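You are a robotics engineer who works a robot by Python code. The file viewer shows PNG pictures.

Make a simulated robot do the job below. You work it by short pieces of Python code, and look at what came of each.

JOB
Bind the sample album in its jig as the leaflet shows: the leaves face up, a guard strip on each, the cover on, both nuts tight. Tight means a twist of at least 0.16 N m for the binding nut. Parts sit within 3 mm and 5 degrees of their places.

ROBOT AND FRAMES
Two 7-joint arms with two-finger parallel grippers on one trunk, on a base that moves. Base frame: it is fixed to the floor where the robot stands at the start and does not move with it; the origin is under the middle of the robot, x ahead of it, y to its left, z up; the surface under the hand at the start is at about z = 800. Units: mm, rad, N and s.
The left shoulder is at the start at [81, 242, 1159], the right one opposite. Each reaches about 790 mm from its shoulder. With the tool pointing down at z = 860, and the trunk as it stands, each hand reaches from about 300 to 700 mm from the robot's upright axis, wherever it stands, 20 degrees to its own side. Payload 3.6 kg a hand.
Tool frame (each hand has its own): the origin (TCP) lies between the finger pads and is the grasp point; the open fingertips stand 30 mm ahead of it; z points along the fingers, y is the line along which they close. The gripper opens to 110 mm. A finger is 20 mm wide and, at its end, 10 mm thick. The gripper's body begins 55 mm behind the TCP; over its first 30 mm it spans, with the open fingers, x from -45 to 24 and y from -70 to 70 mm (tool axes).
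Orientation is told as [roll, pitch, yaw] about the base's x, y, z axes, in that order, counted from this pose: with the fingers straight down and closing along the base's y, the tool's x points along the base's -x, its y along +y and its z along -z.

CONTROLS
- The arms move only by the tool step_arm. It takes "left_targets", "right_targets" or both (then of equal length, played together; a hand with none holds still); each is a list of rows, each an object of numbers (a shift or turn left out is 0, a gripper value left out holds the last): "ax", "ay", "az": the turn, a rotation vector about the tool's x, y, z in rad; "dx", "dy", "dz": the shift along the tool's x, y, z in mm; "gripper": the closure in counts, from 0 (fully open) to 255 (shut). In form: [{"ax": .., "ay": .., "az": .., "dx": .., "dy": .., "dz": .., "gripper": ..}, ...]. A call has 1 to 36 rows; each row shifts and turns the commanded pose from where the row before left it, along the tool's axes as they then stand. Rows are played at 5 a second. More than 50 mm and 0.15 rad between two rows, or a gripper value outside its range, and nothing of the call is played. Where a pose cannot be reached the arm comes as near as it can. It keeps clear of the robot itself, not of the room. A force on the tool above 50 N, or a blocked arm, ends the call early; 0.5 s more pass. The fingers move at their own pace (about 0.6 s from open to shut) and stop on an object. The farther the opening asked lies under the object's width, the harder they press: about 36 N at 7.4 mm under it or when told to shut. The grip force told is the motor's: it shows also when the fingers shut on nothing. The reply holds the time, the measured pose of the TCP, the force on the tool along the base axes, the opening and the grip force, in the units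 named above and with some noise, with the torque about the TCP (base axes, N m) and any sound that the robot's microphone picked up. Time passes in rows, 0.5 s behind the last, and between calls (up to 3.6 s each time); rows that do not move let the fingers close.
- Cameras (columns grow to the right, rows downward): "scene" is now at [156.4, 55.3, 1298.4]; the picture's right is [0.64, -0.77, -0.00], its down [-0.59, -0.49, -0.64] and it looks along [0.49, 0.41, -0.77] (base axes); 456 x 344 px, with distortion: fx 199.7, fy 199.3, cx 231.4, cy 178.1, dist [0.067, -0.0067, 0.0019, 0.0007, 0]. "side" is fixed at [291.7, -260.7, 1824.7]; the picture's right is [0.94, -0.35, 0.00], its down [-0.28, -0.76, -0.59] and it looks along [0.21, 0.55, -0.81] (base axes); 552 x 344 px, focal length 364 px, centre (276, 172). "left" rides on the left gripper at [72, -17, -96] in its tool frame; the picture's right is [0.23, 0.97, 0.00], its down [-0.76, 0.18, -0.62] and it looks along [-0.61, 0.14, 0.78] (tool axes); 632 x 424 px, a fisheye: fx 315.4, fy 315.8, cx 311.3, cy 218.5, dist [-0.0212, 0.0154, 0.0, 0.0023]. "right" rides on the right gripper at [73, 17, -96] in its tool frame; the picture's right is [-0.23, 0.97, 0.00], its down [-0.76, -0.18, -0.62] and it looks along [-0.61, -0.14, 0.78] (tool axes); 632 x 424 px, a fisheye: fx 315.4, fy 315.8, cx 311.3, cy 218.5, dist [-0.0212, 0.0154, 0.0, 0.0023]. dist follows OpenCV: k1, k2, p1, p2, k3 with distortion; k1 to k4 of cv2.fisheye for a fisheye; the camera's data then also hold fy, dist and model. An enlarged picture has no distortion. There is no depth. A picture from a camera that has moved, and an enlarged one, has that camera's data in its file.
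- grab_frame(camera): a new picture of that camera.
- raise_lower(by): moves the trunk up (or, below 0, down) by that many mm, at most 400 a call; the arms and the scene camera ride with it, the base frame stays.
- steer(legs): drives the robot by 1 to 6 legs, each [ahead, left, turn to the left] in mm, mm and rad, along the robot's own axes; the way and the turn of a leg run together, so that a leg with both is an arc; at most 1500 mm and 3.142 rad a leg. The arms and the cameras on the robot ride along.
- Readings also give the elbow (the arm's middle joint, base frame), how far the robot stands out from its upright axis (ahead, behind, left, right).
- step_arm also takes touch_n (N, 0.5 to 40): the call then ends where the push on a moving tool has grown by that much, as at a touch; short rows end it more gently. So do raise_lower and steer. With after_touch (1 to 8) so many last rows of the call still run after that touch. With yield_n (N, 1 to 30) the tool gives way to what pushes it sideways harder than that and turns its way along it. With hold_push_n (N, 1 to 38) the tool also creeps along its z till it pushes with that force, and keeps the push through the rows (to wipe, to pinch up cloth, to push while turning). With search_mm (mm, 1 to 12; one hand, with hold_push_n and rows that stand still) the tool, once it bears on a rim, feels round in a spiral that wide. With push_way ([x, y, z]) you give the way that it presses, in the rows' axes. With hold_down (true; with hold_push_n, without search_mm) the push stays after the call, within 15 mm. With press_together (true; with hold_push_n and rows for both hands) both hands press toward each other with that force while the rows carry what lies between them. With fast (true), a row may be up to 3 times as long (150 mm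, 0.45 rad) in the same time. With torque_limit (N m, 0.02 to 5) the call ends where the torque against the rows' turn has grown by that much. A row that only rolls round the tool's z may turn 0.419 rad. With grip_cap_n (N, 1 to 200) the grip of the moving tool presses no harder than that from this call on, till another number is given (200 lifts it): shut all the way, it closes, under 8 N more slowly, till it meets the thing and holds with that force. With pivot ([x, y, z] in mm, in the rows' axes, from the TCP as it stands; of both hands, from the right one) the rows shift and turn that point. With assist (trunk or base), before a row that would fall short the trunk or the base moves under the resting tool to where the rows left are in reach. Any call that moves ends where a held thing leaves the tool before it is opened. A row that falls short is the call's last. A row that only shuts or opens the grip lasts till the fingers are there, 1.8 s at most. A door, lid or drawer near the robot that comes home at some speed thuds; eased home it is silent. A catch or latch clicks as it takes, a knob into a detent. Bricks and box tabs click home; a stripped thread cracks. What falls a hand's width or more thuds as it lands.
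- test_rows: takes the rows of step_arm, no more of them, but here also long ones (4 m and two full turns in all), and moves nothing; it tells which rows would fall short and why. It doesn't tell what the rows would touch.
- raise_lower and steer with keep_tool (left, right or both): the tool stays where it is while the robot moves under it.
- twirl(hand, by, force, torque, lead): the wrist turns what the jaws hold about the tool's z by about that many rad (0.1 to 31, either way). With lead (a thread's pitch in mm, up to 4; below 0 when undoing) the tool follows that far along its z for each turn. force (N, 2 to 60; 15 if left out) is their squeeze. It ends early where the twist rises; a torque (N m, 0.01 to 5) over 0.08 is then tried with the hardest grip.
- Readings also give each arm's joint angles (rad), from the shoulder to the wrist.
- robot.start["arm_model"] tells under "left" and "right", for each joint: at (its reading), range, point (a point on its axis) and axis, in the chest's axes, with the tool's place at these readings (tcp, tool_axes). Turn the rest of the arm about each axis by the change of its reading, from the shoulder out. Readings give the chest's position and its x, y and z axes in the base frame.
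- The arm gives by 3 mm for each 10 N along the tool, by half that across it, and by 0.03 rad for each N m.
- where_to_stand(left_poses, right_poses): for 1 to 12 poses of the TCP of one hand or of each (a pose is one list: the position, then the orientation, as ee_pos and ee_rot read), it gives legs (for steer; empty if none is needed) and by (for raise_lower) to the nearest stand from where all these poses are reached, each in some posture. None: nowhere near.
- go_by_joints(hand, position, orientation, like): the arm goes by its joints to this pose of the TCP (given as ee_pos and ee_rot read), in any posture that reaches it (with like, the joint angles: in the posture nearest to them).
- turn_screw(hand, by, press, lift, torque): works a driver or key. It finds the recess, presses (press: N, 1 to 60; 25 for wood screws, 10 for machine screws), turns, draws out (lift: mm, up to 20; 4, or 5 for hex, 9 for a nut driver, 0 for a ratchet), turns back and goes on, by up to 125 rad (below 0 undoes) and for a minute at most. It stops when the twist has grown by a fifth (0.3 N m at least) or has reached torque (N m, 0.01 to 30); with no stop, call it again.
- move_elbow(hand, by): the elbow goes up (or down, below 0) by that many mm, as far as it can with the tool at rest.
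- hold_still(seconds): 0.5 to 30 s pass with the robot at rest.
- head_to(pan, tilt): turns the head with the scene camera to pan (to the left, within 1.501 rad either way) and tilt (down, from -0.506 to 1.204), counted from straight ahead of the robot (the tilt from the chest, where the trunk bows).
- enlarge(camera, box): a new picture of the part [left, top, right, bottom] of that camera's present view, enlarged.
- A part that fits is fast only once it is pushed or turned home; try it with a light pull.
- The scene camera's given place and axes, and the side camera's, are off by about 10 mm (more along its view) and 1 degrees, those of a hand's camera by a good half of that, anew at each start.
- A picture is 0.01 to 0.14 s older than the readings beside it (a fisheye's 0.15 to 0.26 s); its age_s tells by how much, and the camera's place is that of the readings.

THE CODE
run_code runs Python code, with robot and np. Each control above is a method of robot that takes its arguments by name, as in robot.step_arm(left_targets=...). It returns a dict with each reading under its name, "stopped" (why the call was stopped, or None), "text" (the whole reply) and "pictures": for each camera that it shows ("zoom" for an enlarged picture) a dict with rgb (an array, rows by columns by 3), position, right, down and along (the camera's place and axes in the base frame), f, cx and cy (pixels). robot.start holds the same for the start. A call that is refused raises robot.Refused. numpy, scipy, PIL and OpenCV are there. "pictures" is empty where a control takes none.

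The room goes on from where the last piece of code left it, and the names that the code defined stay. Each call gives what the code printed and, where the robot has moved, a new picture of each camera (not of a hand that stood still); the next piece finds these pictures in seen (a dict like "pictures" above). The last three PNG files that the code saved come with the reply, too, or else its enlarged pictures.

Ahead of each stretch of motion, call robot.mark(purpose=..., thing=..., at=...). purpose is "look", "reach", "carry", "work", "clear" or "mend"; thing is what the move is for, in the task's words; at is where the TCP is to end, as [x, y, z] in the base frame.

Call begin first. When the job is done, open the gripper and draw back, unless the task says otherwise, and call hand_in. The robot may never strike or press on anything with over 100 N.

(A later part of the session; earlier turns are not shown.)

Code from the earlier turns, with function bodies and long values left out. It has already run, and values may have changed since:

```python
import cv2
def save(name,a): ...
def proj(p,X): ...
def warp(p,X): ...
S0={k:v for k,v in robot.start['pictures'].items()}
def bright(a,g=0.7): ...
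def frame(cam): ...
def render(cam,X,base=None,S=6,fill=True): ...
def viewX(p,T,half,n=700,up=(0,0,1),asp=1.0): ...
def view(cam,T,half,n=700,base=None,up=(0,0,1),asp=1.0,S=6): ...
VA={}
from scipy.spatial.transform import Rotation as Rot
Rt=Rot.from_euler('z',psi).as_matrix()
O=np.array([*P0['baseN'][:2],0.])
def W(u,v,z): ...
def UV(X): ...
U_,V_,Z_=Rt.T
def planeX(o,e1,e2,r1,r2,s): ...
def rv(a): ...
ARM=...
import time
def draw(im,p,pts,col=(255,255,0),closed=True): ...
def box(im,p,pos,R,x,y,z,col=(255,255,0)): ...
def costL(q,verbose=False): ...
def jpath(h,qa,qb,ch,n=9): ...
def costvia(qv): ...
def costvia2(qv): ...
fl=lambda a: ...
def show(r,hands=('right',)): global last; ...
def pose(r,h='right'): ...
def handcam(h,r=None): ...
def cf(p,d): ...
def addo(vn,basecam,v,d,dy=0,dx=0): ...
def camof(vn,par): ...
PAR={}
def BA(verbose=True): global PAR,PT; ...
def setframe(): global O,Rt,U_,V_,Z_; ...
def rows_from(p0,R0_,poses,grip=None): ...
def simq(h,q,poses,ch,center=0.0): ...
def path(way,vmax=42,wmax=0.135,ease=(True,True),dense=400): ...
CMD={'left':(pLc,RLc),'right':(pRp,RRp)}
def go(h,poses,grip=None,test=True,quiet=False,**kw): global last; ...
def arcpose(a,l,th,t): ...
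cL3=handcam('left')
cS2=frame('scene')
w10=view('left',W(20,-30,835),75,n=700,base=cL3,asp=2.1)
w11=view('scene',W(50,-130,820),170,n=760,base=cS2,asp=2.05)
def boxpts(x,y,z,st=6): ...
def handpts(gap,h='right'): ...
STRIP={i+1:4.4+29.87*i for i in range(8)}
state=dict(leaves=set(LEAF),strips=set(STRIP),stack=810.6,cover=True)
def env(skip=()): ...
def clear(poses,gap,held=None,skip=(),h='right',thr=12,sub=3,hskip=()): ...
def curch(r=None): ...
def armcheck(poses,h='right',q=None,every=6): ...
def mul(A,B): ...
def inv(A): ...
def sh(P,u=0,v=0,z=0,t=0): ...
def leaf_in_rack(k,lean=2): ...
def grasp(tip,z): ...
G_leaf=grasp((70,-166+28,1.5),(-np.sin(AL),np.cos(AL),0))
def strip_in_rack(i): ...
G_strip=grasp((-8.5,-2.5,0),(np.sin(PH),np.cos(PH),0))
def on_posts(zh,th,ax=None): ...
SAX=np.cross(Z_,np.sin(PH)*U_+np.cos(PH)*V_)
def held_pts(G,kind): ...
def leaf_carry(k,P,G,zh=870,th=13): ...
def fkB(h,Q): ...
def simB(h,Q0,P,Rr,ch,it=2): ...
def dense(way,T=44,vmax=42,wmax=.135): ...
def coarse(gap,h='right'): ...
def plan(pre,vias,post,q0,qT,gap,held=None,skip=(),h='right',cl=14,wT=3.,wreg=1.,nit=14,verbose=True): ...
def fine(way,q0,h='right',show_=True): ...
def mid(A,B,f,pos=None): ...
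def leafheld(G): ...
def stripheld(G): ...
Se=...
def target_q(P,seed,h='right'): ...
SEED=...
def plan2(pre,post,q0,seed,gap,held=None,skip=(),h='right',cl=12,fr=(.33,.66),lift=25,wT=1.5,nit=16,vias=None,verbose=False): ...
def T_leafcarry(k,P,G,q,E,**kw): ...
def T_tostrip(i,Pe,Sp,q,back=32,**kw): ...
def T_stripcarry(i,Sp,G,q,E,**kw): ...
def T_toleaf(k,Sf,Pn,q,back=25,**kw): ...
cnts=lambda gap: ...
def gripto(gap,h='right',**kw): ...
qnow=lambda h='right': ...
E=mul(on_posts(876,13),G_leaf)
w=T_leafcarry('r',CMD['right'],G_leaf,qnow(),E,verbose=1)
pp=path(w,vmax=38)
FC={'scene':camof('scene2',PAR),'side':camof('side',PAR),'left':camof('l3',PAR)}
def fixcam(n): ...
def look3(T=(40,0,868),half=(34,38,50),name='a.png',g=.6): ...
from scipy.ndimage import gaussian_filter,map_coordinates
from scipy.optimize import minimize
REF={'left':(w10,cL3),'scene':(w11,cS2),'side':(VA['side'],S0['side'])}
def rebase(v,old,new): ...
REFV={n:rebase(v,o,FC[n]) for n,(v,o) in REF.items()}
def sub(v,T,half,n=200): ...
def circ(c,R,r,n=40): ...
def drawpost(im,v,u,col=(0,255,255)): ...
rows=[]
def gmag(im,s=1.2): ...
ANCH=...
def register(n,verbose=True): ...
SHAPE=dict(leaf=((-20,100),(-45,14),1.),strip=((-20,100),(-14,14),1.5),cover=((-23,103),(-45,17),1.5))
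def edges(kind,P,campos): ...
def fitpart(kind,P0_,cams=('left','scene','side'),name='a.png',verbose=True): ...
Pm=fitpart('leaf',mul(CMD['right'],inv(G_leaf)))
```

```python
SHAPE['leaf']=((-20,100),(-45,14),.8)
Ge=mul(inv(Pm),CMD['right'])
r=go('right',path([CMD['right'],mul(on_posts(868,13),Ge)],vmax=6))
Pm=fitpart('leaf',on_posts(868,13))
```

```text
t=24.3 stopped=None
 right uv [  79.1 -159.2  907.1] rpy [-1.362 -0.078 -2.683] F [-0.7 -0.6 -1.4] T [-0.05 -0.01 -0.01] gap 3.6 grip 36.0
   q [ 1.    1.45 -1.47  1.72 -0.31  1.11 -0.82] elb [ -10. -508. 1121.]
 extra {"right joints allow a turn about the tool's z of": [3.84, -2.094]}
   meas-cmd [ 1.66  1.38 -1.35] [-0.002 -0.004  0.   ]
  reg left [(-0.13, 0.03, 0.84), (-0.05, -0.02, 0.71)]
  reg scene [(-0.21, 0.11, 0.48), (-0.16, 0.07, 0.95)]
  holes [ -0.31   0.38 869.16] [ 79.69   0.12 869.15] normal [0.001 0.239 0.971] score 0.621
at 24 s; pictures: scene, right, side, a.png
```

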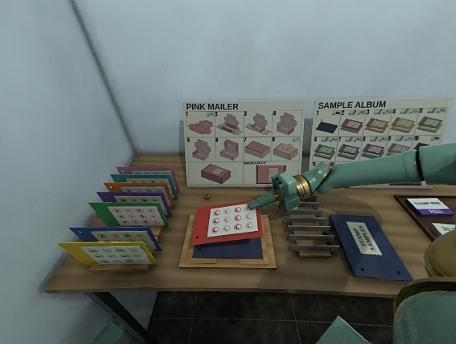

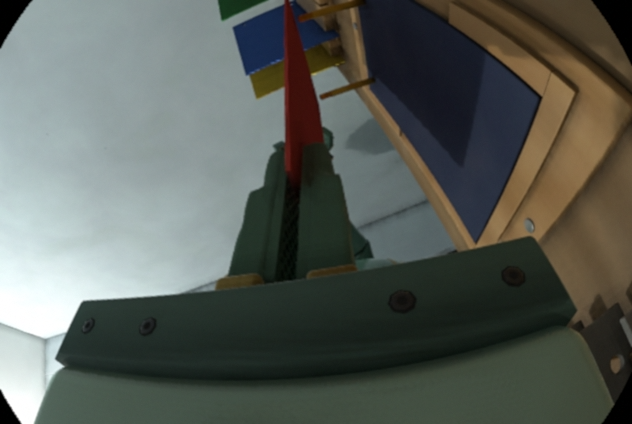

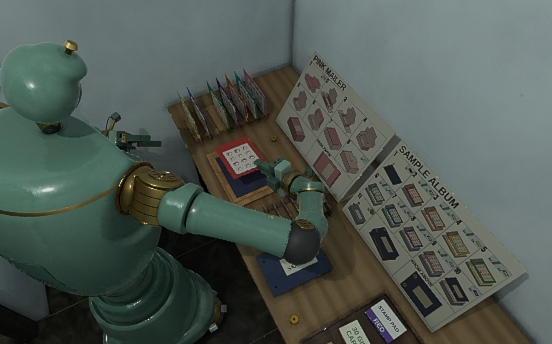

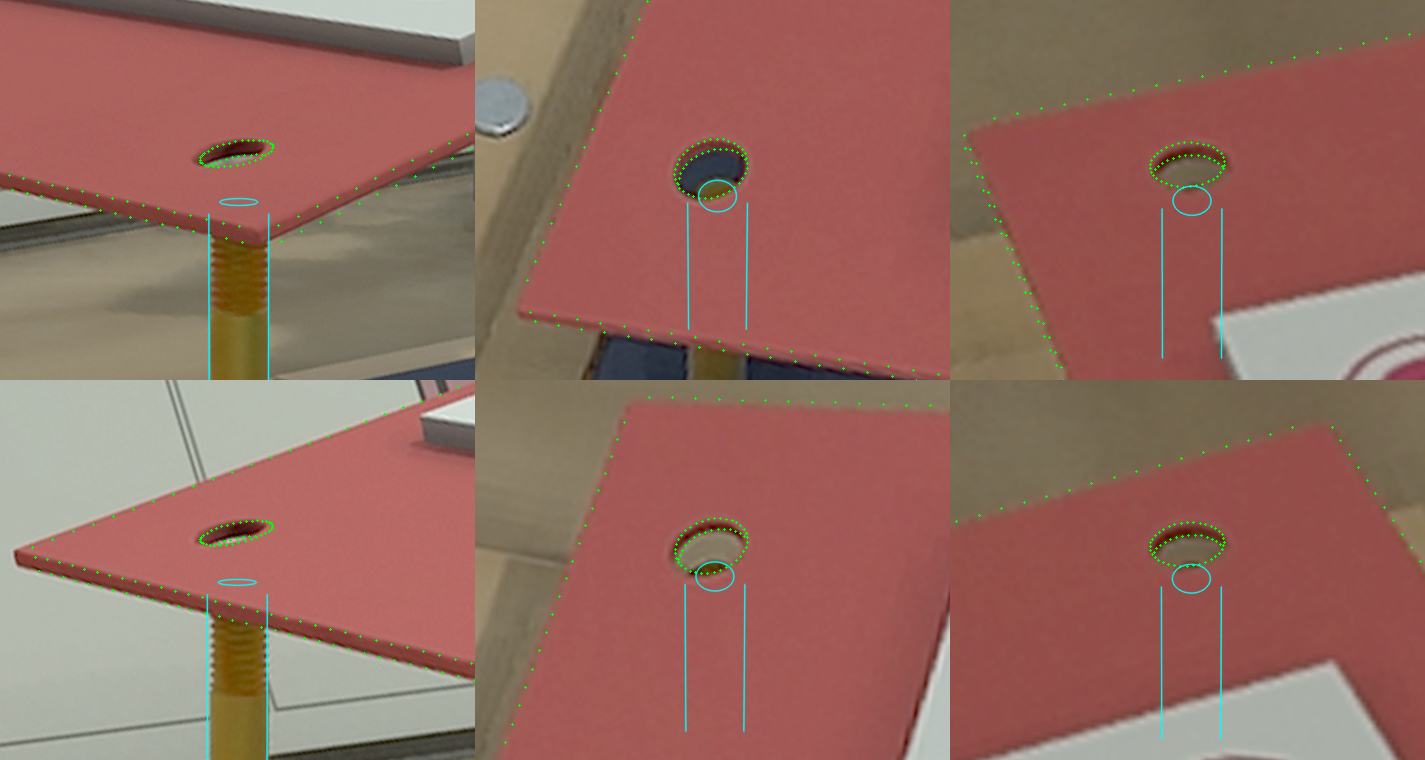

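```python
Ge=mul(inv(Pm),CMD['right'])
w=[CMD['right'],mul(on_posts(866,13.5),Ge),mul(on_posts(852,13.5),Ge),mul(on_posts(828,17),Ge)]
pp=path(w,vmax=5,ease=(False,True));print(len(pp),clear(pp[-1:],5))
r=go('right',pp,touch_n=3.5)
def look(T=(40,-60,835),half=(62,105),name='a.png',g=.6):
    a=view('left',W(*T)+[0,30,0],half[0],n=520,base=fixcam('left'),asp=1.6);b=view('scene',W(*T),half[1],n=520,base=fixcam('scene'),asp=1.35)
    save(name,bright(np.hstack([a['rgb'],b['rgb']]),g))
look()
```

```text
8 {('body', 'strip4'): (7.5, 0), ('body', 'strip5'): (7.6, 0)}
t=26.3 stopped=None
 right uv [  78.1 -158.4  876.3] rpy [-1.314 -0.1   -2.686] F [-0.8 -0.3 -0.7] T [ 0.01  0.01 -0.01] gap 3.6 grip 36.4
   q [ 1.08  1.4  -1.61  1.67 -0.31  1.08 -0.84] elb [  -2. -500. 1109.]
 extra {"right joints allow a turn about the tool's z of": [4.014, -2.269]}
   meas-cmd [-0.18 -0.12  0.1 ] [ 0.002  0.001 -0.002]
at 26 s; pictures: scene, right, side, a.png
```

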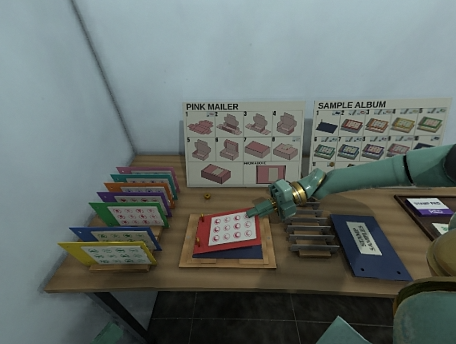

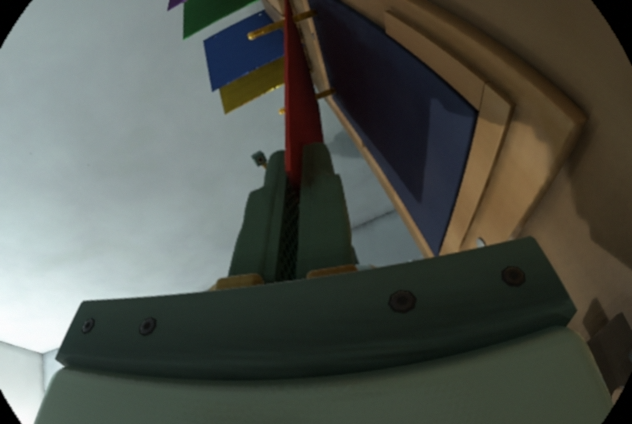

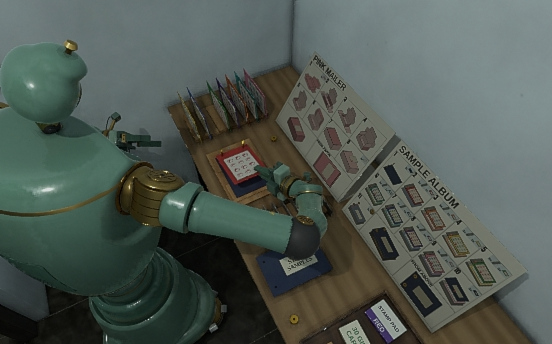

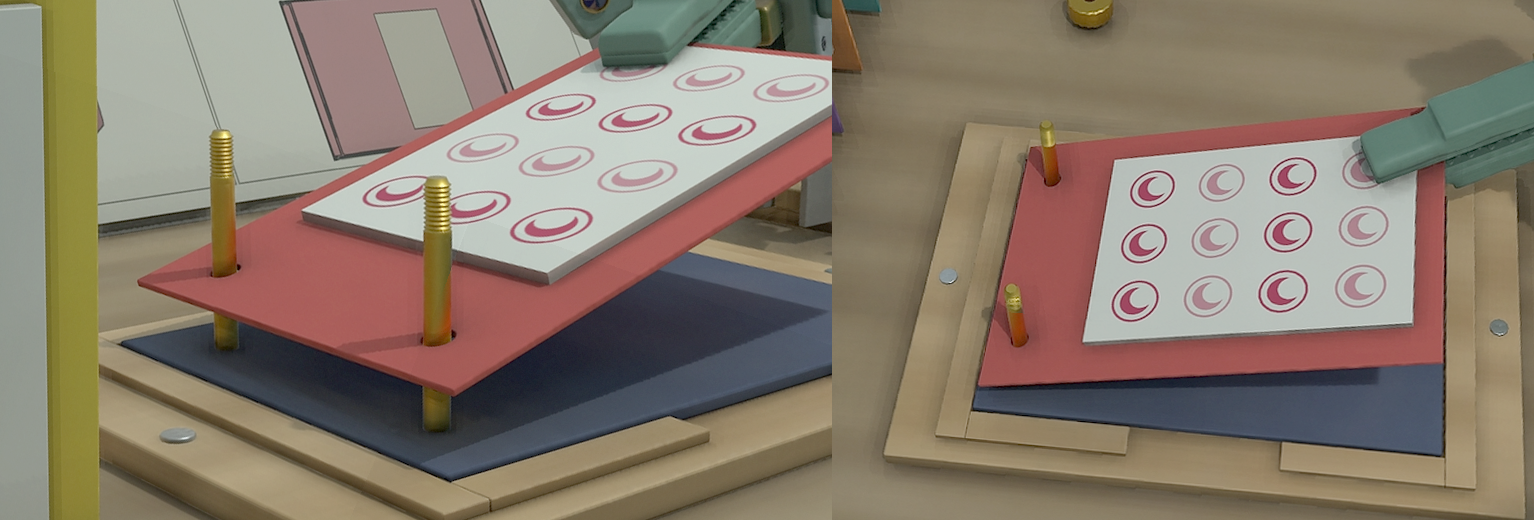

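```python
robot.mark(purpose='clear',thing='red leaf',at=fl(sh(CMD['right'],t=-32)[0]))
r=go('right',[CMD['right']]*4,grip=[cnts(g) for g in(16,40,64,86)],test=False);look()
```

```text
t=27.8 stopped=None
 right uv [  78.4 -158.9  876.1] rpy [-1.312 -0.102 -2.685] F [0.  1.  0.4] T [-0.02 -0.01  0.  ] gap 86.0 grip 0.1
   q [ 1.08  1.4  -1.61  1.66 -0.31  1.08 -0.83] elb [  -2. -500. 1109.]
 extra {'left_mean force': [-0.04, 0.12, 0.05], 'right_mean force': [-0.11, 0.09, -0.42], "right joints allow a turn about the tool's z of": [4.014, -2.269]}
   meas-cmd [ 0.16 -0.66 -0.1 ] [-0.001  0.002 -0.   ]
at 28 s; pictures: scene, right, side, a.png
```

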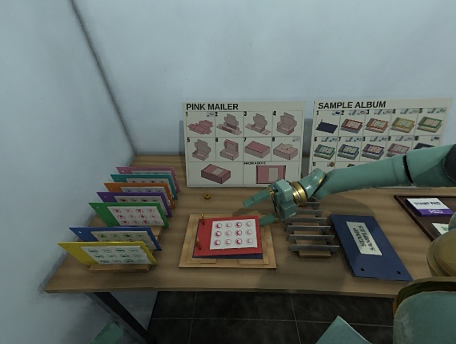

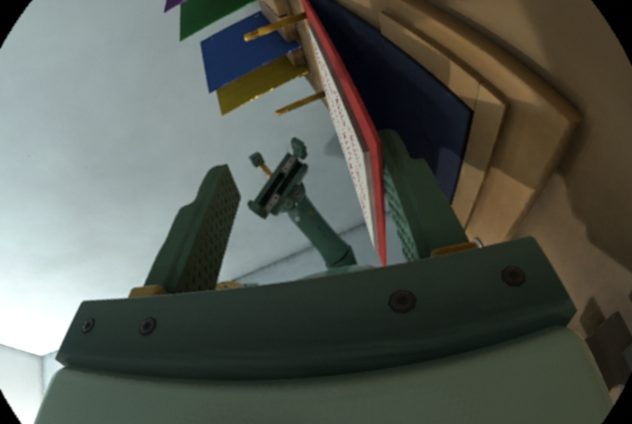

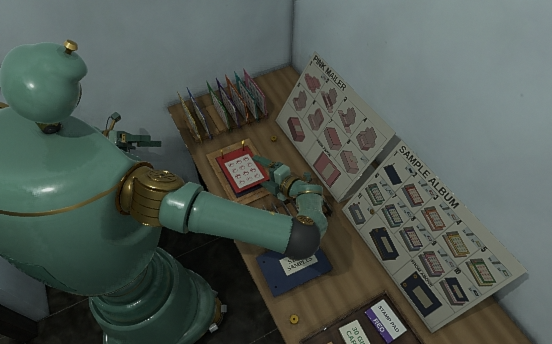

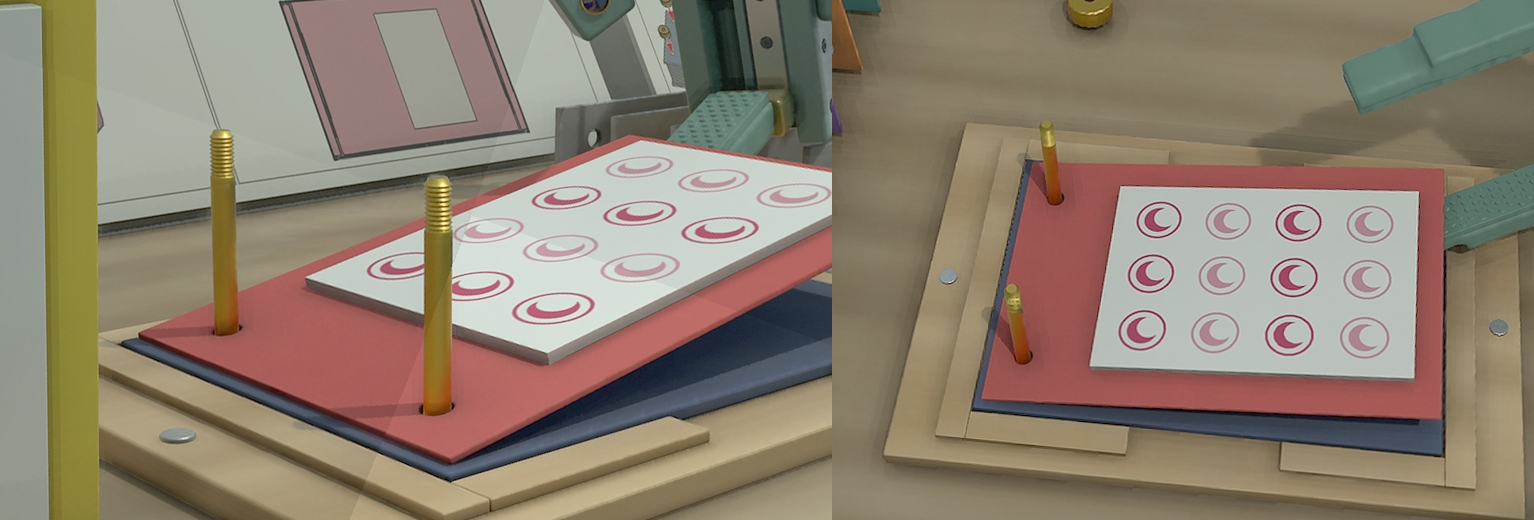

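```python
def quality(way,q0,seed,h='right',pert=.03):
    P,Rr=dense(way,T=140);Q0=np.vstack([q0]+[q0+pert*s*np.array([1,0,-1,0,0,0,0]) for s in(3,-3)]+[q0+pert*s*np.array([0,0,0,0,1,0,-1]) for s in(2,-2)])
    N=len(Q0);Q,el,er=simB(h,Q0,np.tile(P,(N,1,1)),np.tile(Rr,(N,1,1,1)),curch());lo,hi=ARM[h]['rng'].T
    m=np.minimum(Q-lo,hi-Q).min((0,1));m[3]+=.1;n=len(path(way));qT=target_q(way[-1],seed,h)
    dq=np.abs(np.diff(Q[:,2:],axis=1)).max()*140/max(n-2,1);dev=np.abs(Q[:,-1]-qT).max()
    return max(0,.3-m.min())*30+dev*2+dq*4+n*.1,(round(m.min(),2),round(dev,2),round(dq,2),n)
VS={}
def stripcarry(i,Sp,G,q,E,verbose=True):
    u=UV(Sp[0])[0];c=[]
    seeds_=[[mid(Sp,E,.15,(u*.5+58,-265,901)),mid(Sp,E,.55,(65,-100,890))],[mid(Sp,E,.1,(u*.7+50,-280,901)),mid(Sp,E,.45,(80,-70,895))]]+([VS['sc']] if 'sc' in VS else [None])
    for vi in seeds_:
        w=T_stripcarry(i,Sp,G,q,E,vias=vi);s,info=quality(w,q,SEED['Se']);c.append((s,w))
        if verbose: print('   cand %.2f'%s,info,[UV(a[0]).round().tolist() for a in w[2:4]])
    w=min(c,key=lambda a:a[0])[1];VS['sc']=w[2:4];return w
state['stack']=812.3
Sp=mul(strip_in_rack(4),G_strip)
wd=T_tostrip(4,CMD['right'],Sp,qnow(),verbose=1);q1=fine(wd+[Sp],qnow())
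w=stripcarry(4,Sp,G_strip,q1,Se);fine(w,q1)
```

```text
plan cost 2.3 its 1 [[78.0, -158.0, 876.0], [89.0, -187.0, 884.0], [101.0, -255.0, 885.0], [102.0, -326.0, 886.0], [94.0, -399.0, 866.0]]
  rows 16 margins [1.77 0.65 0.67 0.81 2.37 1.63 0.59] dq/row 0.17 elb zmin 1108 end [ 1.19  1.84 -1.89  1.69 -0.41  0.92 -2.41]
   cand 42.99 (np.float64(-0.69), np.float64(4.26), np.float64(0.55), 25) [[79.0, -217.0, 911.0], [99.0, -86.0, 887.0]]
   cand 42.65 (np.float64(-0.69), np.float64(4.26), np.float64(0.55), 22) [[118.0, -303.0, 902.0], [83.0, -53.0, 883.0]]
   cand 48.72 (np.float64(-0.98), np.float64(2.83), np.float64(0.66), 21) [[98.0, -225.0, 896.0], [44.0, -83.0, 896.0]]
  rows 22 margins [ 1.5   0.66  0.43  0.18  0.95  0.79 -0.69] dq/row 0.54 elb zmin 982 end [ 0.99  0.74 -1.89  2.3   1.63  2.06 -3.65]
at 28 s; pictures: none, as the robot has not moved
```

```python
def plan3(pre,post,q0,seed,gap,held=None,skip=(),h='right',cl=14,K=4,T=40,nit=25,verbose=True,x0=None):
    E=np.array(list(env(skip).values()));pts=coarse(gap,h)
    if held is not None: pts=np.vstack([pts,held])
    c,cR=curch();lo,hi=ARM[h]['rng'].T
    qa=fine(pre,q0,h,show_=False) if len(pre)>1 else q0
    qb0=target_q(post[0],seed,h);t=np.linspace(0,1,T+1);Bs=np.stack([np.sin((k+1)*np.pi*t)/(k+1) for k in range(K)],1)
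    d0=(pre[-1][0]-pre[-2][0]) if len(pre)>1 else np.zeros(3);d1=(post[1][0]-post[0][0]) if len(post)>1 else np.zeros(3)
    d0=d0/(np.linalg.norm(d0)+1e-9);d1=d1/(np.linalg.norm(d1)+1e-9)
    def Qof(Xs):
        Xs=np.array(Xs);A=Xs[:,:7*K].reshape(-1,K,7);qb=qb0+Xs[:,7*K:]
        return qa+(qb-qa)[:,None]*t[:,None]+np.einsum('tk,nkj->ntj',Bs,A)
    def resB(Xs):
        Q=Qof(Xs);N=len(Q);p,R,ps,ax=fkB(h,Q.reshape(-1,7))
        J=np.concatenate([np.cross(ax,p[:,None]-ps)/300,ax],2).transpose(0,2,1);Us,S,Vh=np.linalg.svd(J);nv=Vh[:,-1].reshape(N,T+1,7);smin=S[:,-1].reshape(N,T+1)
        dQ=np.diff(Q,axis=1);na=nv[:,:-1];nb=nv[:,1:]*np.sign((nv[:,1:]*na).sum(-1,keepdims=True));nm=(na+nb)/2
        null=nm*(nm*dQ).sum(-1,keepdims=True)
        P=(p@cR.T+c).reshape(N,T+1,3);Rr=(cR@R).reshape(N,T+1,3,3);el=(ps[:,3]@cR.T+c).reshape(N,T+1,3)
        m=np.minimum(Q-lo,hi-Q);mm=np.array([.45,.45,.45,.24,.45,.45,.45])
        X=(((P[:,:,None]+np.einsum('ntij,kj->ntki',Rr,pts))-O)@Rt).astype(np.float32);dm=np.full((N,T+1),99.);xl,xh=X.min((0,1,2)),X.max((0,1,2))
        for b in E.astype(np.float32):
            if (xl>b[:,1]+cl).any() or (xh<b[:,0]-cl).any(): continue
            q=np.maximum(b[:,0]-X,X-b[:,1]);dm=np.minimum(dm,(np.sqrt((np.maximum(q,0)**2).sum(-1))+np.minimum(q.max(-1),0)).min(-1))
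        dl=np.where(X[...,1]<100,np.maximum((254+(X[...,2]-802)*.613-X[...,0])*.85,X[...,2]-1055),99).min(-1);dm=np.minimum(dm,dl-10)
        dend=np.minimum(np.linalg.norm(P-pre[-1][0],axis=2),np.linalg.norm(P-post[0][0],axis=2));need=np.minimum(cl,3+dend*.3)
        dP=np.diff(P,axis=1)/42;dR=Rot.from_matrix((Rr[:,1:]@Rr[:,:-1].transpose(0,1,3,2)).reshape(-1,3,3)).as_rotvec().reshape(N,T,3)/.135
        eR=Rot.from_matrix(Rr[:,-1]@post[0][1].T).as_rotvec();f=lambda a:a.reshape(N,-1)
        un=lambda a:a/(np.linalg.norm(a,axis=1,keepdims=True)+1e-6)
        return np.hstack([f(np.maximum(mm-m,0))*4,f(dQ)*2,f(null)*60,np.maximum(need-dm,0)*.6,np.maximum(925-el[...,2],0)/30,np.maximum(.2-smin,0)*6,f(dP)*.7,f(dR)*.7,f(np.diff(dP,axis=1))*2.5,f(np.diff(dR,axis=1))*2,(P[:,-1]-post[0][0])*1.5,eR*400,(Q[:,-1]-qb0)*1.2,(un(dP[:,0])-d0)*.5*d0.any(),(un(dP[:,-1])-d1)*.5*d1.any()]),P,Rr,smin
    n=7*K+7;x=np.zeros(n) if x0 is None else x0.copy()
    for it in range(nit):
        Rr=resB([x]+[x+2e-3*e for e in np.eye(n)])[0];r0=Rr[0];J=(Rr[1:]-r0).T/2e-3
        lams=[.1,2,10,50,300,3000];cand=[x-np.linalg.solve(J.T@J+l*np.eye(n),J.T@r0) for l in lams];cs=(resB(cand)[0]**2).sum(1);i=cs.argmin()
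        if cs[i]>r0@r0-.01: break
        x=cand[i]
    _,P,Rr,smin=resB([x]);w=pre+[(P[0,i],Rr[0,i]) for i in range(4,T-3,4)]+post
    if verbose: print('  plan3 cost %.1f its %d smin %.2f'%(r0@r0,it,smin.min()),[UV(a[0]).round().astype(int).tolist() for a in w[len(pre):-len(post):2]])
    return w
def stripcarry(i,Sp,G,q,E):
    w=plan3([Sp,sh(Sp,z=18)],[sh(E,z=10),E],q,SEED['Se'],3,stripheld(G),skip=('strip%d'%i,));print('  quality',quality(w,q,SEED['Se']));return w
t0=time.time();w=stripcarry(4,Sp,G_strip,q1,Se);q2=fine(w,q1);print(time.time()-t0)
print(clear(path(w),3,held_pts(G_strip,'strip'),skip=('strip4',)))
for x in simq('right',q1,path(w),curch())[::2]: print(x[0].round(2),UV(x[2][3]).round(),UV(x[2][5]).round())
```

```text
plan3 cost 9007.8 its 1 smin 0.01 [[98, -343, 827], [84, -265, 775], [107, -193, 789], [74, -95, 793], [-12, -19, 877]]
  quality (np.float64(5.97374059053327), (np.float64(0.29), np.float64(0.24), np.float64(0.73), 22))
  rows 22 margins [1.65 0.69 0.69 0.19 2.4  1.2  0.61] dq/row 0.59 elb zmin 928 end [ 0.5   0.76 -1.36  2.29 -0.46 -1.64  0.43]
1.4330189228057861
{('held', 'srack'): (-6.5, 2), ('finger', 'srack'): (-6.5, 3), ('finger', 'strip5'): (5.8, 3), ('held', 'table'): (-15.5, 4), ('held', 'strip5'): (2.3, 3), ('finger', 'table'): (-15.5, 4), ('finger', 'strip3'): (-1.5, 6), ('body', 'cover'): (-7.2, 4), ('held', 'jig'): (-3.5, 15), ('body', 'strip3'): (-1.5, 5), ('body', 'table'): (-15.5, 10), ('body', 'strip2'): (-1.5, 5), ('body', 'strip5'): (-1.5, 5), ('body', 'strip6'): (4.3, 4), ('body', 'srack'): (-6.5, 5), ('body', 'strip1'): (1.9, 6), ('wrist', 'strip2'): (-0.7, 11), ('wrist', 'strip3'): (-0.7, 6), ('finger', 'jig'): (-3.5, 12), ('finger', 'rim'): (-5.3, 11), ('finger', 'stack'): (-6.1, 15), ('body', 'jig'): (-3.5, 12), ('held',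 'leaflet'): (3.2, 11), ('body', 'rim'): (-5.3, 13), ('wrist', 'strip1'): (7.3, 11), ('body', 'stack'): (-6.1, 16), ('wrist', 'jig'): (7.6, 13), ('wrist', 'rim'): (4.7, 13), ('wrist', 'stack'): (3.8, 14), ('held', 'rim'): (-5.3, 15), ('held', 'stack'): (-6.1, 15), ('held', 'postF'): (-2.6, 16), ('finger', 'postN'): (-2.3, 18), ('held', 'postN'): (0.2, 18)}
[ 1.18  1.87 -1.85  1.71 -0.45  0.93 -2.37] [ -96. -580. 1186.] [  94. -522.  975.]
[ 1.16  1.82 -1.85  1.75 -0.37  0.8  -2.16] [ -84. -574. 1180.] [  92. -499.  962.]
[ 1.09  1.7  -1.84  1.83 -0.29  0.47 -1.81] [ -57. -559. 1161.] [  77. -445.  931.]
[ 1.11  1.57 -1.87  2.01 -0.38 -0.09 -1.25] [ -33. -539. 1136.] [  40. -364.  916.]
[ 1.12  1.5  -1.85  2.06 -0.27 -0.38 -0.98] [ -19. -524. 1122.] [  29. -325.  917.]
[ 1.08  1.41 -1.8   2.08 -0.23 -0.58 -0.67] [  -6. -508. 1106.] [  18. -295.  911.]
[ 1.    1.26 -1.73  2.09 -0.2  -0.83 -0.35] [   9. -477. 1073.] [  -5. -247.  898.]
[ 0.87  1.07 -1.64  2.14 -0.29 -1.16 -0.06] [  11. -440. 1023.] [ -63. -195.  887.]
[ 0.76  0.93 -1.56  2.22 -0.39 -1.4   0.13] [  -2. -416.  985.] [-114. -165.  895.]
[ 0.64  0.83 -1.47  2.28 -0.42 -1.59  0.3 ] [ -22. -403.  954.] [-153. -149.  909.]
[ 0.55  0.77 -1.39  2.32 -0.41 -1.69  0.44] [ -41. -399.  934.] [-175. -143.  920.]
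at 28 s; pictures: none, as the robot has not moved
```

```python
def plan3(pre,post,q0,seed,gap,held=None,skip=(),h='right',cl=14,K=4,T=40,verbose=True,a1=None,floor=850):
    E=np.array(list(env(skip).values()));pts=coarse(gap,h)
    if held is not None: pts=np.vstack([pts,held])
    c,cR=curch();lo,hi=ARM[h]['rng'].T
    qa=fine(pre,q0,h,show_=False) if len(pre)>1 else q0
    qb0=target_q(post[0],seed,h);t=np.linspace(0,1,T+1);Bs=np.stack([np.sin((k+1)*np.pi*t)/(k+1) for k in range(K)],1)
    d0=(pre[-1][0]-pre[-2][0]) if len(pre)>1 else np.zeros(3);d1=(post[1][0]-post[0][0]) if len(post)>1 else np.zeros(3)
    d0=d0/(np.linalg.norm(d0)+1e-9);d1=d1/(np.linalg.norm(d1)+1e-9)
    zl=pre[-1][0][2]+(post[0][0][2]-pre[-1][0][2])*t+25*np.sin(np.pi*t)
    def resB(Xs,wn,stage):
        Xs=np.array(Xs);A=Xs[:,:7*K].reshape(-1,K,7);qb=qb0+Xs[:,7*K:];Q=qa+(qb-qa)[:,None]*t[:,None]+np.einsum('tk,nkj->ntj',Bs,A)
        N=len(Q);p,R,ps,ax=fkB(h,Q.reshape(-1,7))
        J=np.concatenate([np.cross(ax,p[:,None]-ps)/300,ax],2).transpose(0,2,1);Us,S,Vh=np.linalg.svd(J);nv=Vh[:,-1].reshape(N,T+1,7);smin=S[:,-1].reshape(N,T+1)
        dQ=np.diff(Q,axis=1);na=nv[:,:-1];nb=nv[:,1:]*np.sign((nv[:,1:]*na).sum(-1,keepdims=True));nm=(na+nb)/2
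        null=nm*(nm*dQ).sum(-1,keepdims=True)
        P=(p@cR.T+c).reshape(N,T+1,3);Rr=(cR@R).reshape(N,T+1,3,3);el=(ps[:,3]@cR.T+c).reshape(N,T+1,3)
        m=np.minimum(Q-lo,hi-Q);mm=np.array([.45,.45,.45,.24,.45,.45,.45])
        if stage==0: cz=np.maximum(zl-P[...,2],0)*.2
        else:
            X=(((P[:,:,None]+np.einsum('ntij,kj->ntki',Rr,pts))-O)@Rt).astype(np.float32);dm=np.full((N,T+1),99.);xl,xh=X.min((0,1,2)),X.max((0,1,2))
            for b in E.astype(np.float32):
                if (xl>b[:,1]+cl).any() or (xh<b[:,0]-cl).any(): continue
                q=np.maximum(b[:,0]-X,X-b[:,1]);q[...,2]=X[...,2]-b[2,1];dm=np.minimum(dm,(np.sqrt((np.maximum(q,0)**2).sum(-1))+np.minimum(q.max(-1),0)).min(-1))
            dl=np.where(X[...,1]<100,np.maximum((254+(X[...,2]-802)*.613-X[...,0])*.85,X[...,2]-1055),99).min(-1);dm=np.minimum(dm,dl-10)
            dend=np.minimum(np.linalg.norm(P-pre[-1][0],axis=2),np.linalg.norm(P-post[0][0],axis=2));need=np.minimum(cl,3+dend*.3);cz=np.hstack([np.maximum(need-dm,0)*.6,np.maximum(zl-15-P[...,2],0)*.05])
        dP=np.diff(P,axis=1)/42;dR=Rot.from_matrix((Rr[:,1:]@Rr[:,:-1].transpose(0,1,3,2)).reshape(-1,3,3)).as_rotvec().reshape(N,T,3)/.135
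        eR=Rot.from_matrix(Rr[:,-1]@post[0][1].T).as_rotvec();f=lambda a:a.reshape(N,-1)
        un=lambda a:a/(np.linalg.norm(a,axis=1,keepdims=True)+1e-6)
        return np.hstack([f(np.maximum(mm-m,0))*4,f(dQ)*2,f(null)*wn,cz,np.maximum(925-el[...,2],0)/30,np.maximum(.17-smin,0)*15,f(dP)*.7,f(dR)*.7,f(np.diff(dP,axis=1))*2.5,f(np.diff(dR,axis=1))*2,(P[:,-1]-post[0][0])*.5,eR*150,(Q[:,-1]-qb0)*1.2,(un(dP[:,0])-d0)*.5*d0.any(),(un(dP[:,-1])-d1)*.5*d1.any()]),P,Rr,smin
    n=7*K+7;x=np.zeros(n)
    if a1 is not None: x[:7]=a1
    for wn,stage,nit in((2,0,10),(15,0,8),(50,1,18)):
        for it in range(nit):
            Rr=resB([x]+[x+2e-3*e for e in np.eye(n)],wn,stage)[0];r0=Rr[0];J=(Rr[1:]-r0).T/2e-3
            lams=[.3,3,15,80,500,5000];cand=[x-np.linalg.solve(J.T@J+l*np.eye(n),J.T@r0) for l in lams];cs=(resB(cand,wn,stage)[0]**2).sum(1);i=cs.argmin()
            if cs[i]>r0@r0-.005: break
            x=cand[i]
    _,P,Rr,smin=resB([x],wn,0);w=pre+[(P[0,i],Rr[0,i]) for i in range(4,T-3,4)]+post
    if verbose: print('  plan3 cost %.1f its %d smin %.2f'%(r0@r0,it,smin.min()),[UV(a[0]).round().astype(int).tolist() for a in w[len(pre):-len(post):2]])
    return w
def stripcarry(i,Sp,G,q,E):
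    w=plan3([Sp,sh(Sp,z=18)],[sh(E,z=10),E],q,SEED['Se'],3,stripheld(G),skip=('strip%d'%i,),a1=[0,-.3,.1,-.1,0,.8,-.3]);print('  quality',np.round(quality(w,q,SEED['Se'])[1],2));return w
t0=time.time();w=stripcarry(4,Sp,G_strip,q1,Se);q2=fine(w,q1);print(time.time()-t0)
print(clear(path(w),3,held_pts(G_strip,'strip'),skip=('strip4',)))
for x in simq('right',q1,path(w),curch())[::2]: print(x[0].round(2),UV(x[2][3]).round(),UV(x[2][5]).round())
```

```text
plan3 cost 14.8 its 6 smin 0.14 [[88, -324, 891], [132, -171, 907], [131, -37, 906], [58, 2, 892], [-1, 13, 891]]
  quality [ 0.29  0.09  0.41 23.  ]
  rows 23 margins [1.61 0.66 0.69 0.19 2.39 1.02 0.61] dq/row 0.41 elb zmin 952 end [ 0.73  0.77 -1.61  2.29 -0.32 -1.83  0.63]
6.506577730178833
{('held', 'srack'): (4.3, 0), ('finger', 'postF'): (9.6, 15), ('finger', 'postN'): (6.6, 22), ('held', 'postF'): (3.4, 22), ('held', 'postN'): (11.9, 22)}
[ 1.18  1.87 -1.85  1.71 -0.45  0.93 -2.37] [ -96. -580. 1186.] [  94. -522.  975.]
[ 1.14  1.9  -1.75  1.81 -0.45  0.93 -2.12] [-101. -582. 1196.] [  93. -501.  997.]
[ 1.1   1.85 -1.65  1.88 -0.39  0.85 -1.8 ] [ -88. -575. 1192.] [  97. -459. 1002.]
[ 1.06  1.7  -1.51  1.89 -0.38  0.72 -1.38] [ -52. -555. 1168.] [ 119. -393. 1001.]
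[ 1.08  1.51 -1.43  1.84 -0.42  0.57 -0.96] [ -15. -522. 1133.] [ 138. -321.  993.]
[ 1.14  1.35 -1.45  1.82 -0.42  0.39 -0.59] [  11. -488. 1107.] [ 140. -259.  985.]
[ 1.22  1.26 -1.54  1.86 -0.36  0.19 -0.28] [  25. -464. 1098.] [ 120. -217.  979.]
[ 1.36  1.2  -1.74  1.99 -0.21 -0.12  0.01] [  36. -446. 1102.] [  74. -187.  977.]
[ 1.39  1.03 -1.87  2.23  0.02 -0.85  0.21] [  53. -399. 1087.] [ -29. -144.  977.]
[ 1.17  0.89 -1.8   2.31 -0.04 -1.43  0.41] [  44. -369. 1034.] [-103. -132.  955.]
[ 0.92  0.79 -1.72  2.33 -0.18 -1.82  0.62] [  14. -365.  981.] [-158. -138.  929.]
[ 0.83  0.77 -1.71  2.29 -0.26 -1.91  0.71] [  -1. -368.  962.] [-175. -142.  911.]
at 28 s; pictures: none, as the robot has not moved
```

```python
def tostrip_path(i,g0,back=32):
    Sp=mul(strip_in_rack(i),G_strip);wd=T_tostrip(i,CMD['right'],Sp,qnow(),back=back)
    p1=path(wd[:2],vmax=16,ease=(True,False));p2=path(wd[1:],vmax=38,ease=(False,True));pp=p1+p2
    gaps=[g0]*(len(p1)+1)+list(np.linspace(g0,15,5)[1:])+[15]*(len(p2)-5)
    fine(wd+[Sp],qnow());print(clear(pp,gaps,thr=8));return Sp,pp,gaps
Sp,pp,gaps=tostrip_path(4,86)
robot.mark(purpose='reach',thing='guard strip',at=fl(Sp[0]))
r=go('right',pp,grip=[cnts(g) for g in gaps]);look(name='b.png')
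def stripview(i,name='a.png'):
    c=handcam('right');v=view('right',W(STRIP[i],-350,830),36,n=700,base=c,asp=1.4);im=bright(v['rgb'],.6)
    L=strip_in_rack(i);box(im,v,L[0],L[1],(-20,100),(-14,14),(-1.5,1.5));g=last['right_finger_gap']/2
    for hx in(0,80): draw(im,v,circ(L[0]+L[1]@[hx,0,-1.5],L[1],3.7))
    for k in(1,-1): box(im,v,*pose(last),(-10,10),(k*g,k*(g+10)),(30,8),(255,0,0))
    save(name,im);return v
v=stripview(4)
```

```text
rows 16 margins [1.77 0.65 0.67 0.81 2.37 1.63 0.59] dq/row 0.17 elb zmin 1108 end [ 1.19  1.84 -1.89  1.69 -0.41  0.92 -2.41]
{('finger', 'rim'): (6.8, 0), ('finger', 'stack'): (5.1, 0), ('body', 'strip4'): (6.6, 3), ('body', 'strip5'): (6.1, 4), ('finger', 'strip4'): (4.7, 4), ('finger', 'strip5'): (6.2, 4)}
t=31.8 stopped=None
 right uv [  94.7 -399.9  865.8] rpy [-0.007  0.872 -1.461] F [0.2 0.1 0.4] T [-0.02  0.02 -0.01] gap 15.6 grip 0.0
   q [ 1.18  1.9  -1.84  1.67 -0.47  1.03 -2.41] elb [-105. -584. 1195.]
 extra {"right joints allow a turn about the tool's z of": [6.283, -0.873]}
   meas-cmd [ 0.73 -0.4  -0.27] [-0.001  0.004 -0.001]
at 32 s; pictures: scene, right, side, b.png, a.png
```

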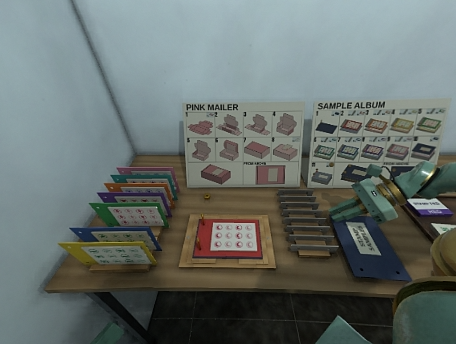

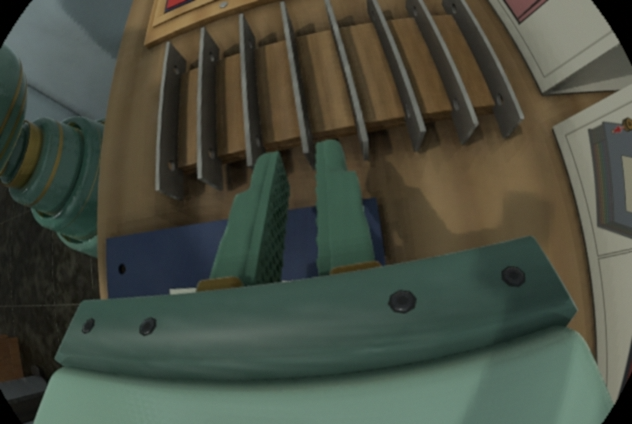

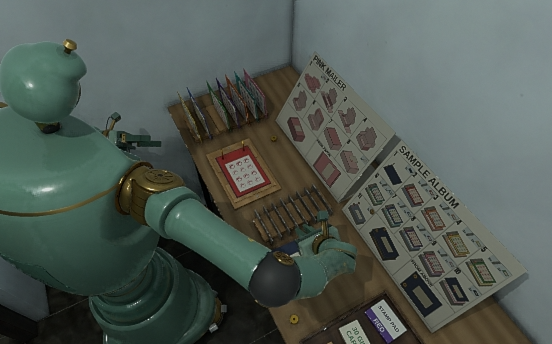

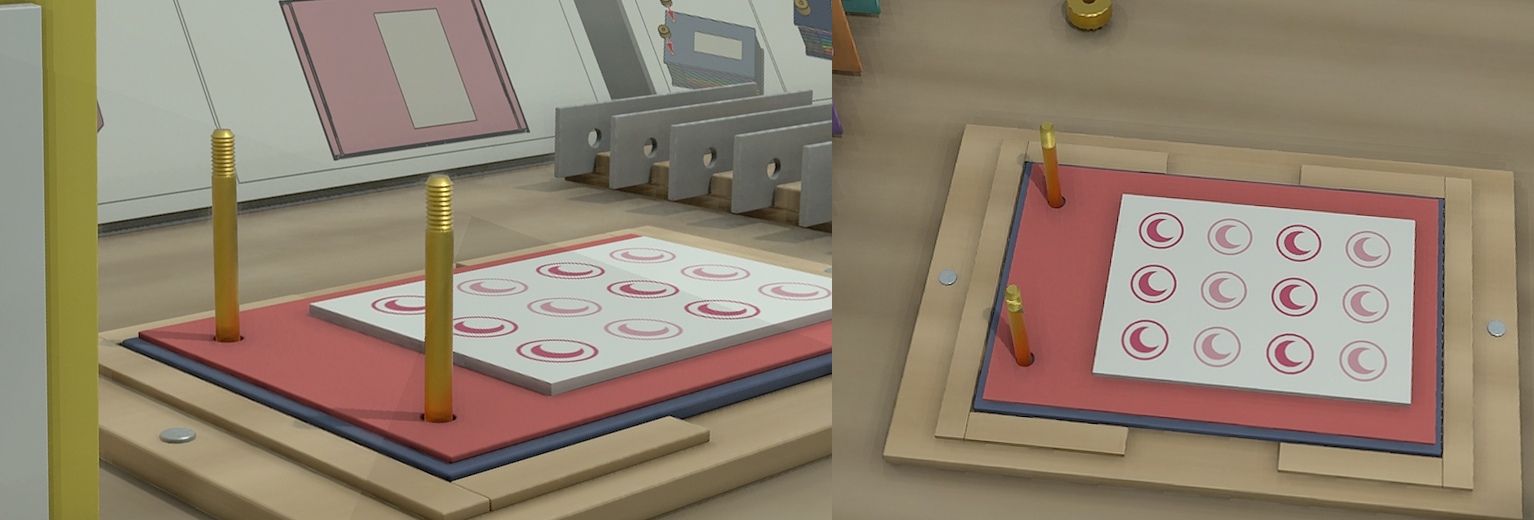

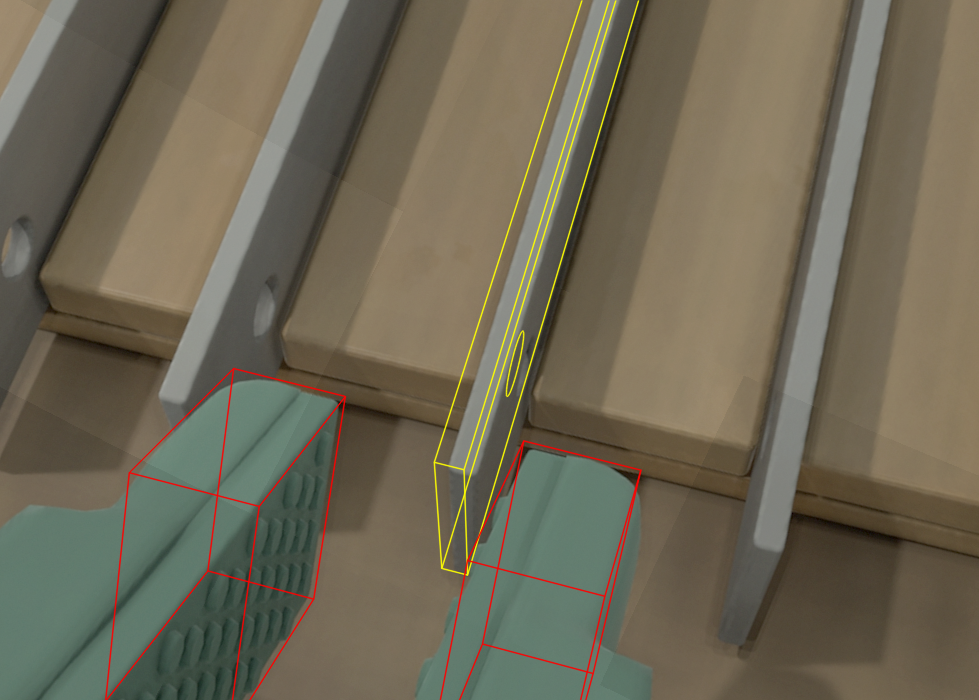

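```python
for i in STRIP: STRIP[i]+=1.3
def stripfit(i,name='a.png'):
    c=handcam('right');u=STRIP[i];s=10
    X=planeX(W(u,0,833),U_,V_,(-12,12),(-290,-375),s);im=render('right',X,c);f=np.sqrt(im.astype(np.float32)/255).mean(2)
    prof=f[100:680].mean(0);k=np.r_[-np.ones(8)/16,np.ones(28)/28,-np.ones(8)/16];sc=np.convolve(prof,k,'same');j=70+sc[70:170].argmax();du=(j-.5)/s-12
    col=gaussian_filter(f[:,j-9:j+9].mean(1),2,order=1);jj=700+col[700:800].argmin();dv=-290-jj/s+365
    vis=bright(im,.6);cv2.rectangle(vis,(j-15,0),(j+15,jj),(255,255,0),1);save(name,np.rot90(vis).copy())
    p,R=pose(last);off=p-CMD['right'][0]
    print('  strip seen du %.2f dv %.2f; reading-cmd'%(du,dv),(off@Rt).round(2));return du-off@U_,dv-off@V_
du,dv=stripfit(4);print(du,dv)
Sp=sh(mul(strip_in_rack(4),G_strip),u=float(np.clip(du,-2,2)),v=float(np.clip(dv,-1.5,1.5)))
r=go('right',path([CMD['right'],sh(Sp,t=-16),Sp],vmax=16))
if r['stopped'] is None: r=gripto(0)
v=stripview(4,'b.png')
```

```text
strip seen du 0.05 dv -0.50; reading-cmd [ 0.73 -0.4  -0.27]
-0.6829657344377309 -0.10246533665870328
t=33.1 stopped=None
 right uv [  95.6 -376.2  840.9] rpy [-0.009  0.874 -1.463] F [-1.5  0.2  0.2] T [ 0.02 -0.01  0.01] gap 15.6 grip 0.0
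   q [ 1.19  1.83 -1.89  1.68 -0.4   0.93 -2.42] elb [ -92. -574. 1180.]
 extra {"right joints allow a turn about the tool's z of": [6.283, -0.873]}
   meas-cmd [0.97 0.38 0.12] [ 0.001  0.006 -0.002]
t=34.0 stopped=None
 right uv [  95.1 -375.7  840.7] rpy [ 0.003  0.874 -1.455] F [ 0.3 -0.3  0.6] T [0.   0.   0.02] gap 1.9 grip 35.7
   q [ 1.19  1.83 -1.9   1.68 -0.4   0.93 -2.42] elb [ -92. -574. 1180.]
 extra {'left_mean force': [-0.17, 0.03, -0.07], 'right_mean force': [-0.44, 0.18, -0.03], "right joints allow a turn about the tool's z of": [6.283, -0.873]}
at 34 s; pictures: scene, right, side, a.png, b.png
```

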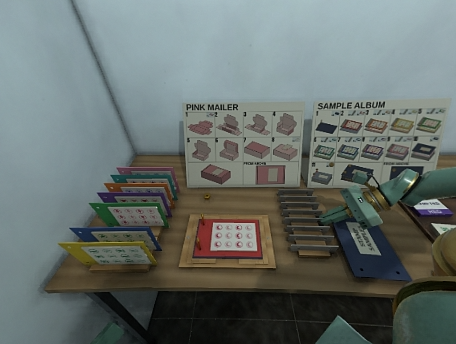

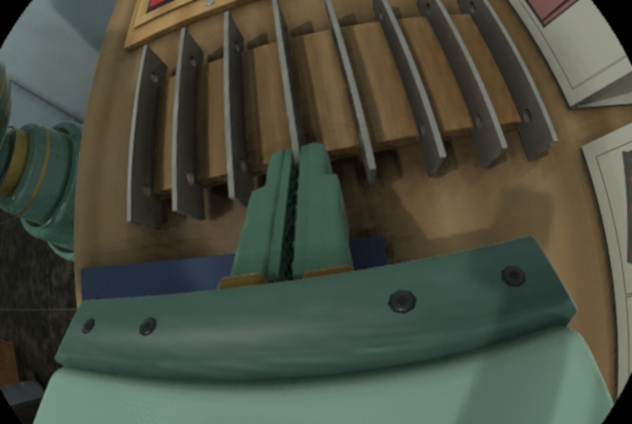

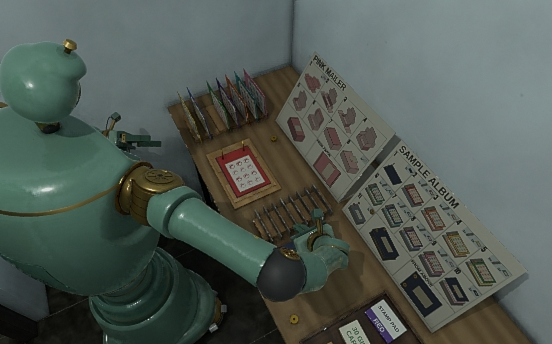

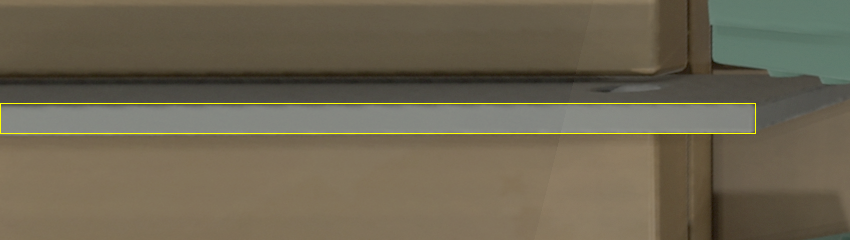

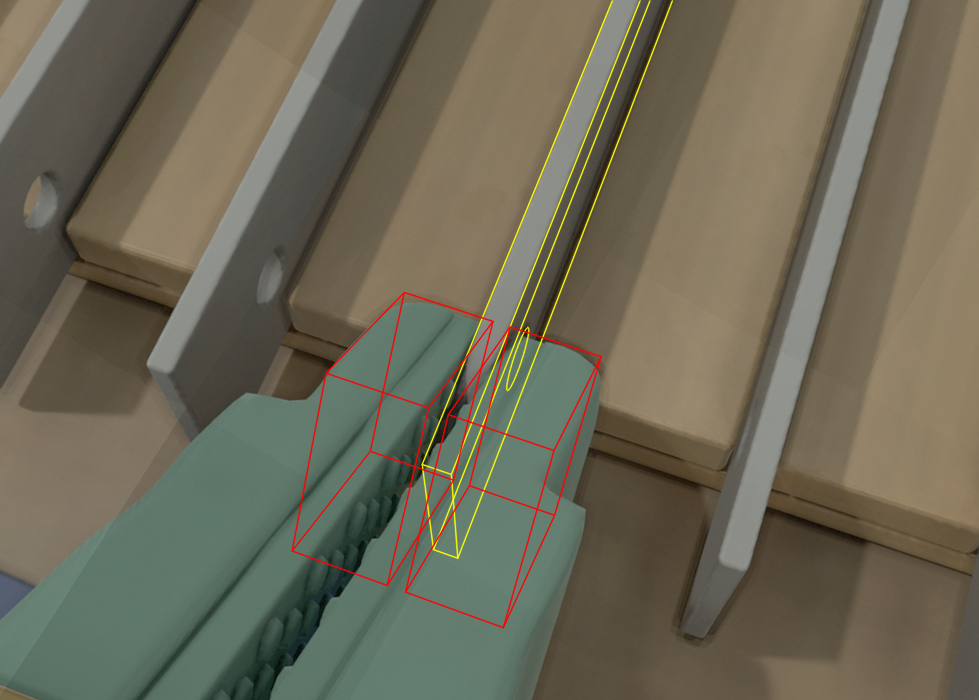

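```python
state['strips'].discard(4)
Se=mul(on_posts(882,8,SAX),G_strip)
w=stripcarry(4,CMD['right'],G_strip,qnow(),Se);fine(w,qnow());pp=path(w,vmax=38,wmax=.125);print(clear(pp,3,held_pts(G_strip,'strip')))
robot.mark(purpose='carry',thing='guard strip',at=fl(mul(on_posts(850,8,SAX),G_strip)[0]))
r=go('right',pp)
vs=look3(T=(30,0,872),half=(45,65,70),name='b.png')
Pm=fitpart('strip',mul(CMD['right'],inv(G_strip)))
```

```text
plan3 cost 12.5 its 6 smin 0.13 [[91, -319, 882], [107, -142, 903], [88, -28, 909], [50, -15, 896], [0, 2, 893]]
  quality [ 0.28  0.21  0.32 22.  ]
  rows 22 margins [1.68 0.68 0.69 0.18 2.39 1.15 0.6 ] dq/row 0.32 elb zmin 937 end [ 0.56  0.77 -1.42  2.3  -0.42 -1.69  0.48]
{('held', 'srack'): (3.3, 0), ('held', 'leaf_o_hi'): (9.8, 12), ('finger', 'postN'): (8.7, 23), ('held', 'postF'): (6.4, 23)}
t=39.2 stopped=None
 right uv [-31.8 -22.4 886.6] rpy [-1.431  0.003  2.386] F [-0.7 -0.2 -0.7] T [ 0.02 -0.01  0.  ] gap 1.9 grip 35.6
   q [ 0.6   0.78 -1.46  2.31 -0.39 -1.74  0.51] elb [ -36. -392.  939.]
 extra {"right joints allow a turn about the tool's z of": [4.014, -4.887]}
   meas-cmd [-0.55 -0.86 -0.71] [-0.002 -0.002  0.001]
  reg left [(-0.01, 0.17, 0.87), (0.01, 0.06, 0.7)]
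  reg scene [(-0.04, 0.03, 0.46), (-0.04, -0.02, 0.95)]
  holes [  1.76  -1.61 882.09] [ 80.99  -1.32 871.  ] normal [ 0.139 -0.038  0.99 ] score 0.415
at 39 s; pictures: scene, right, side, b.png, a.png
```

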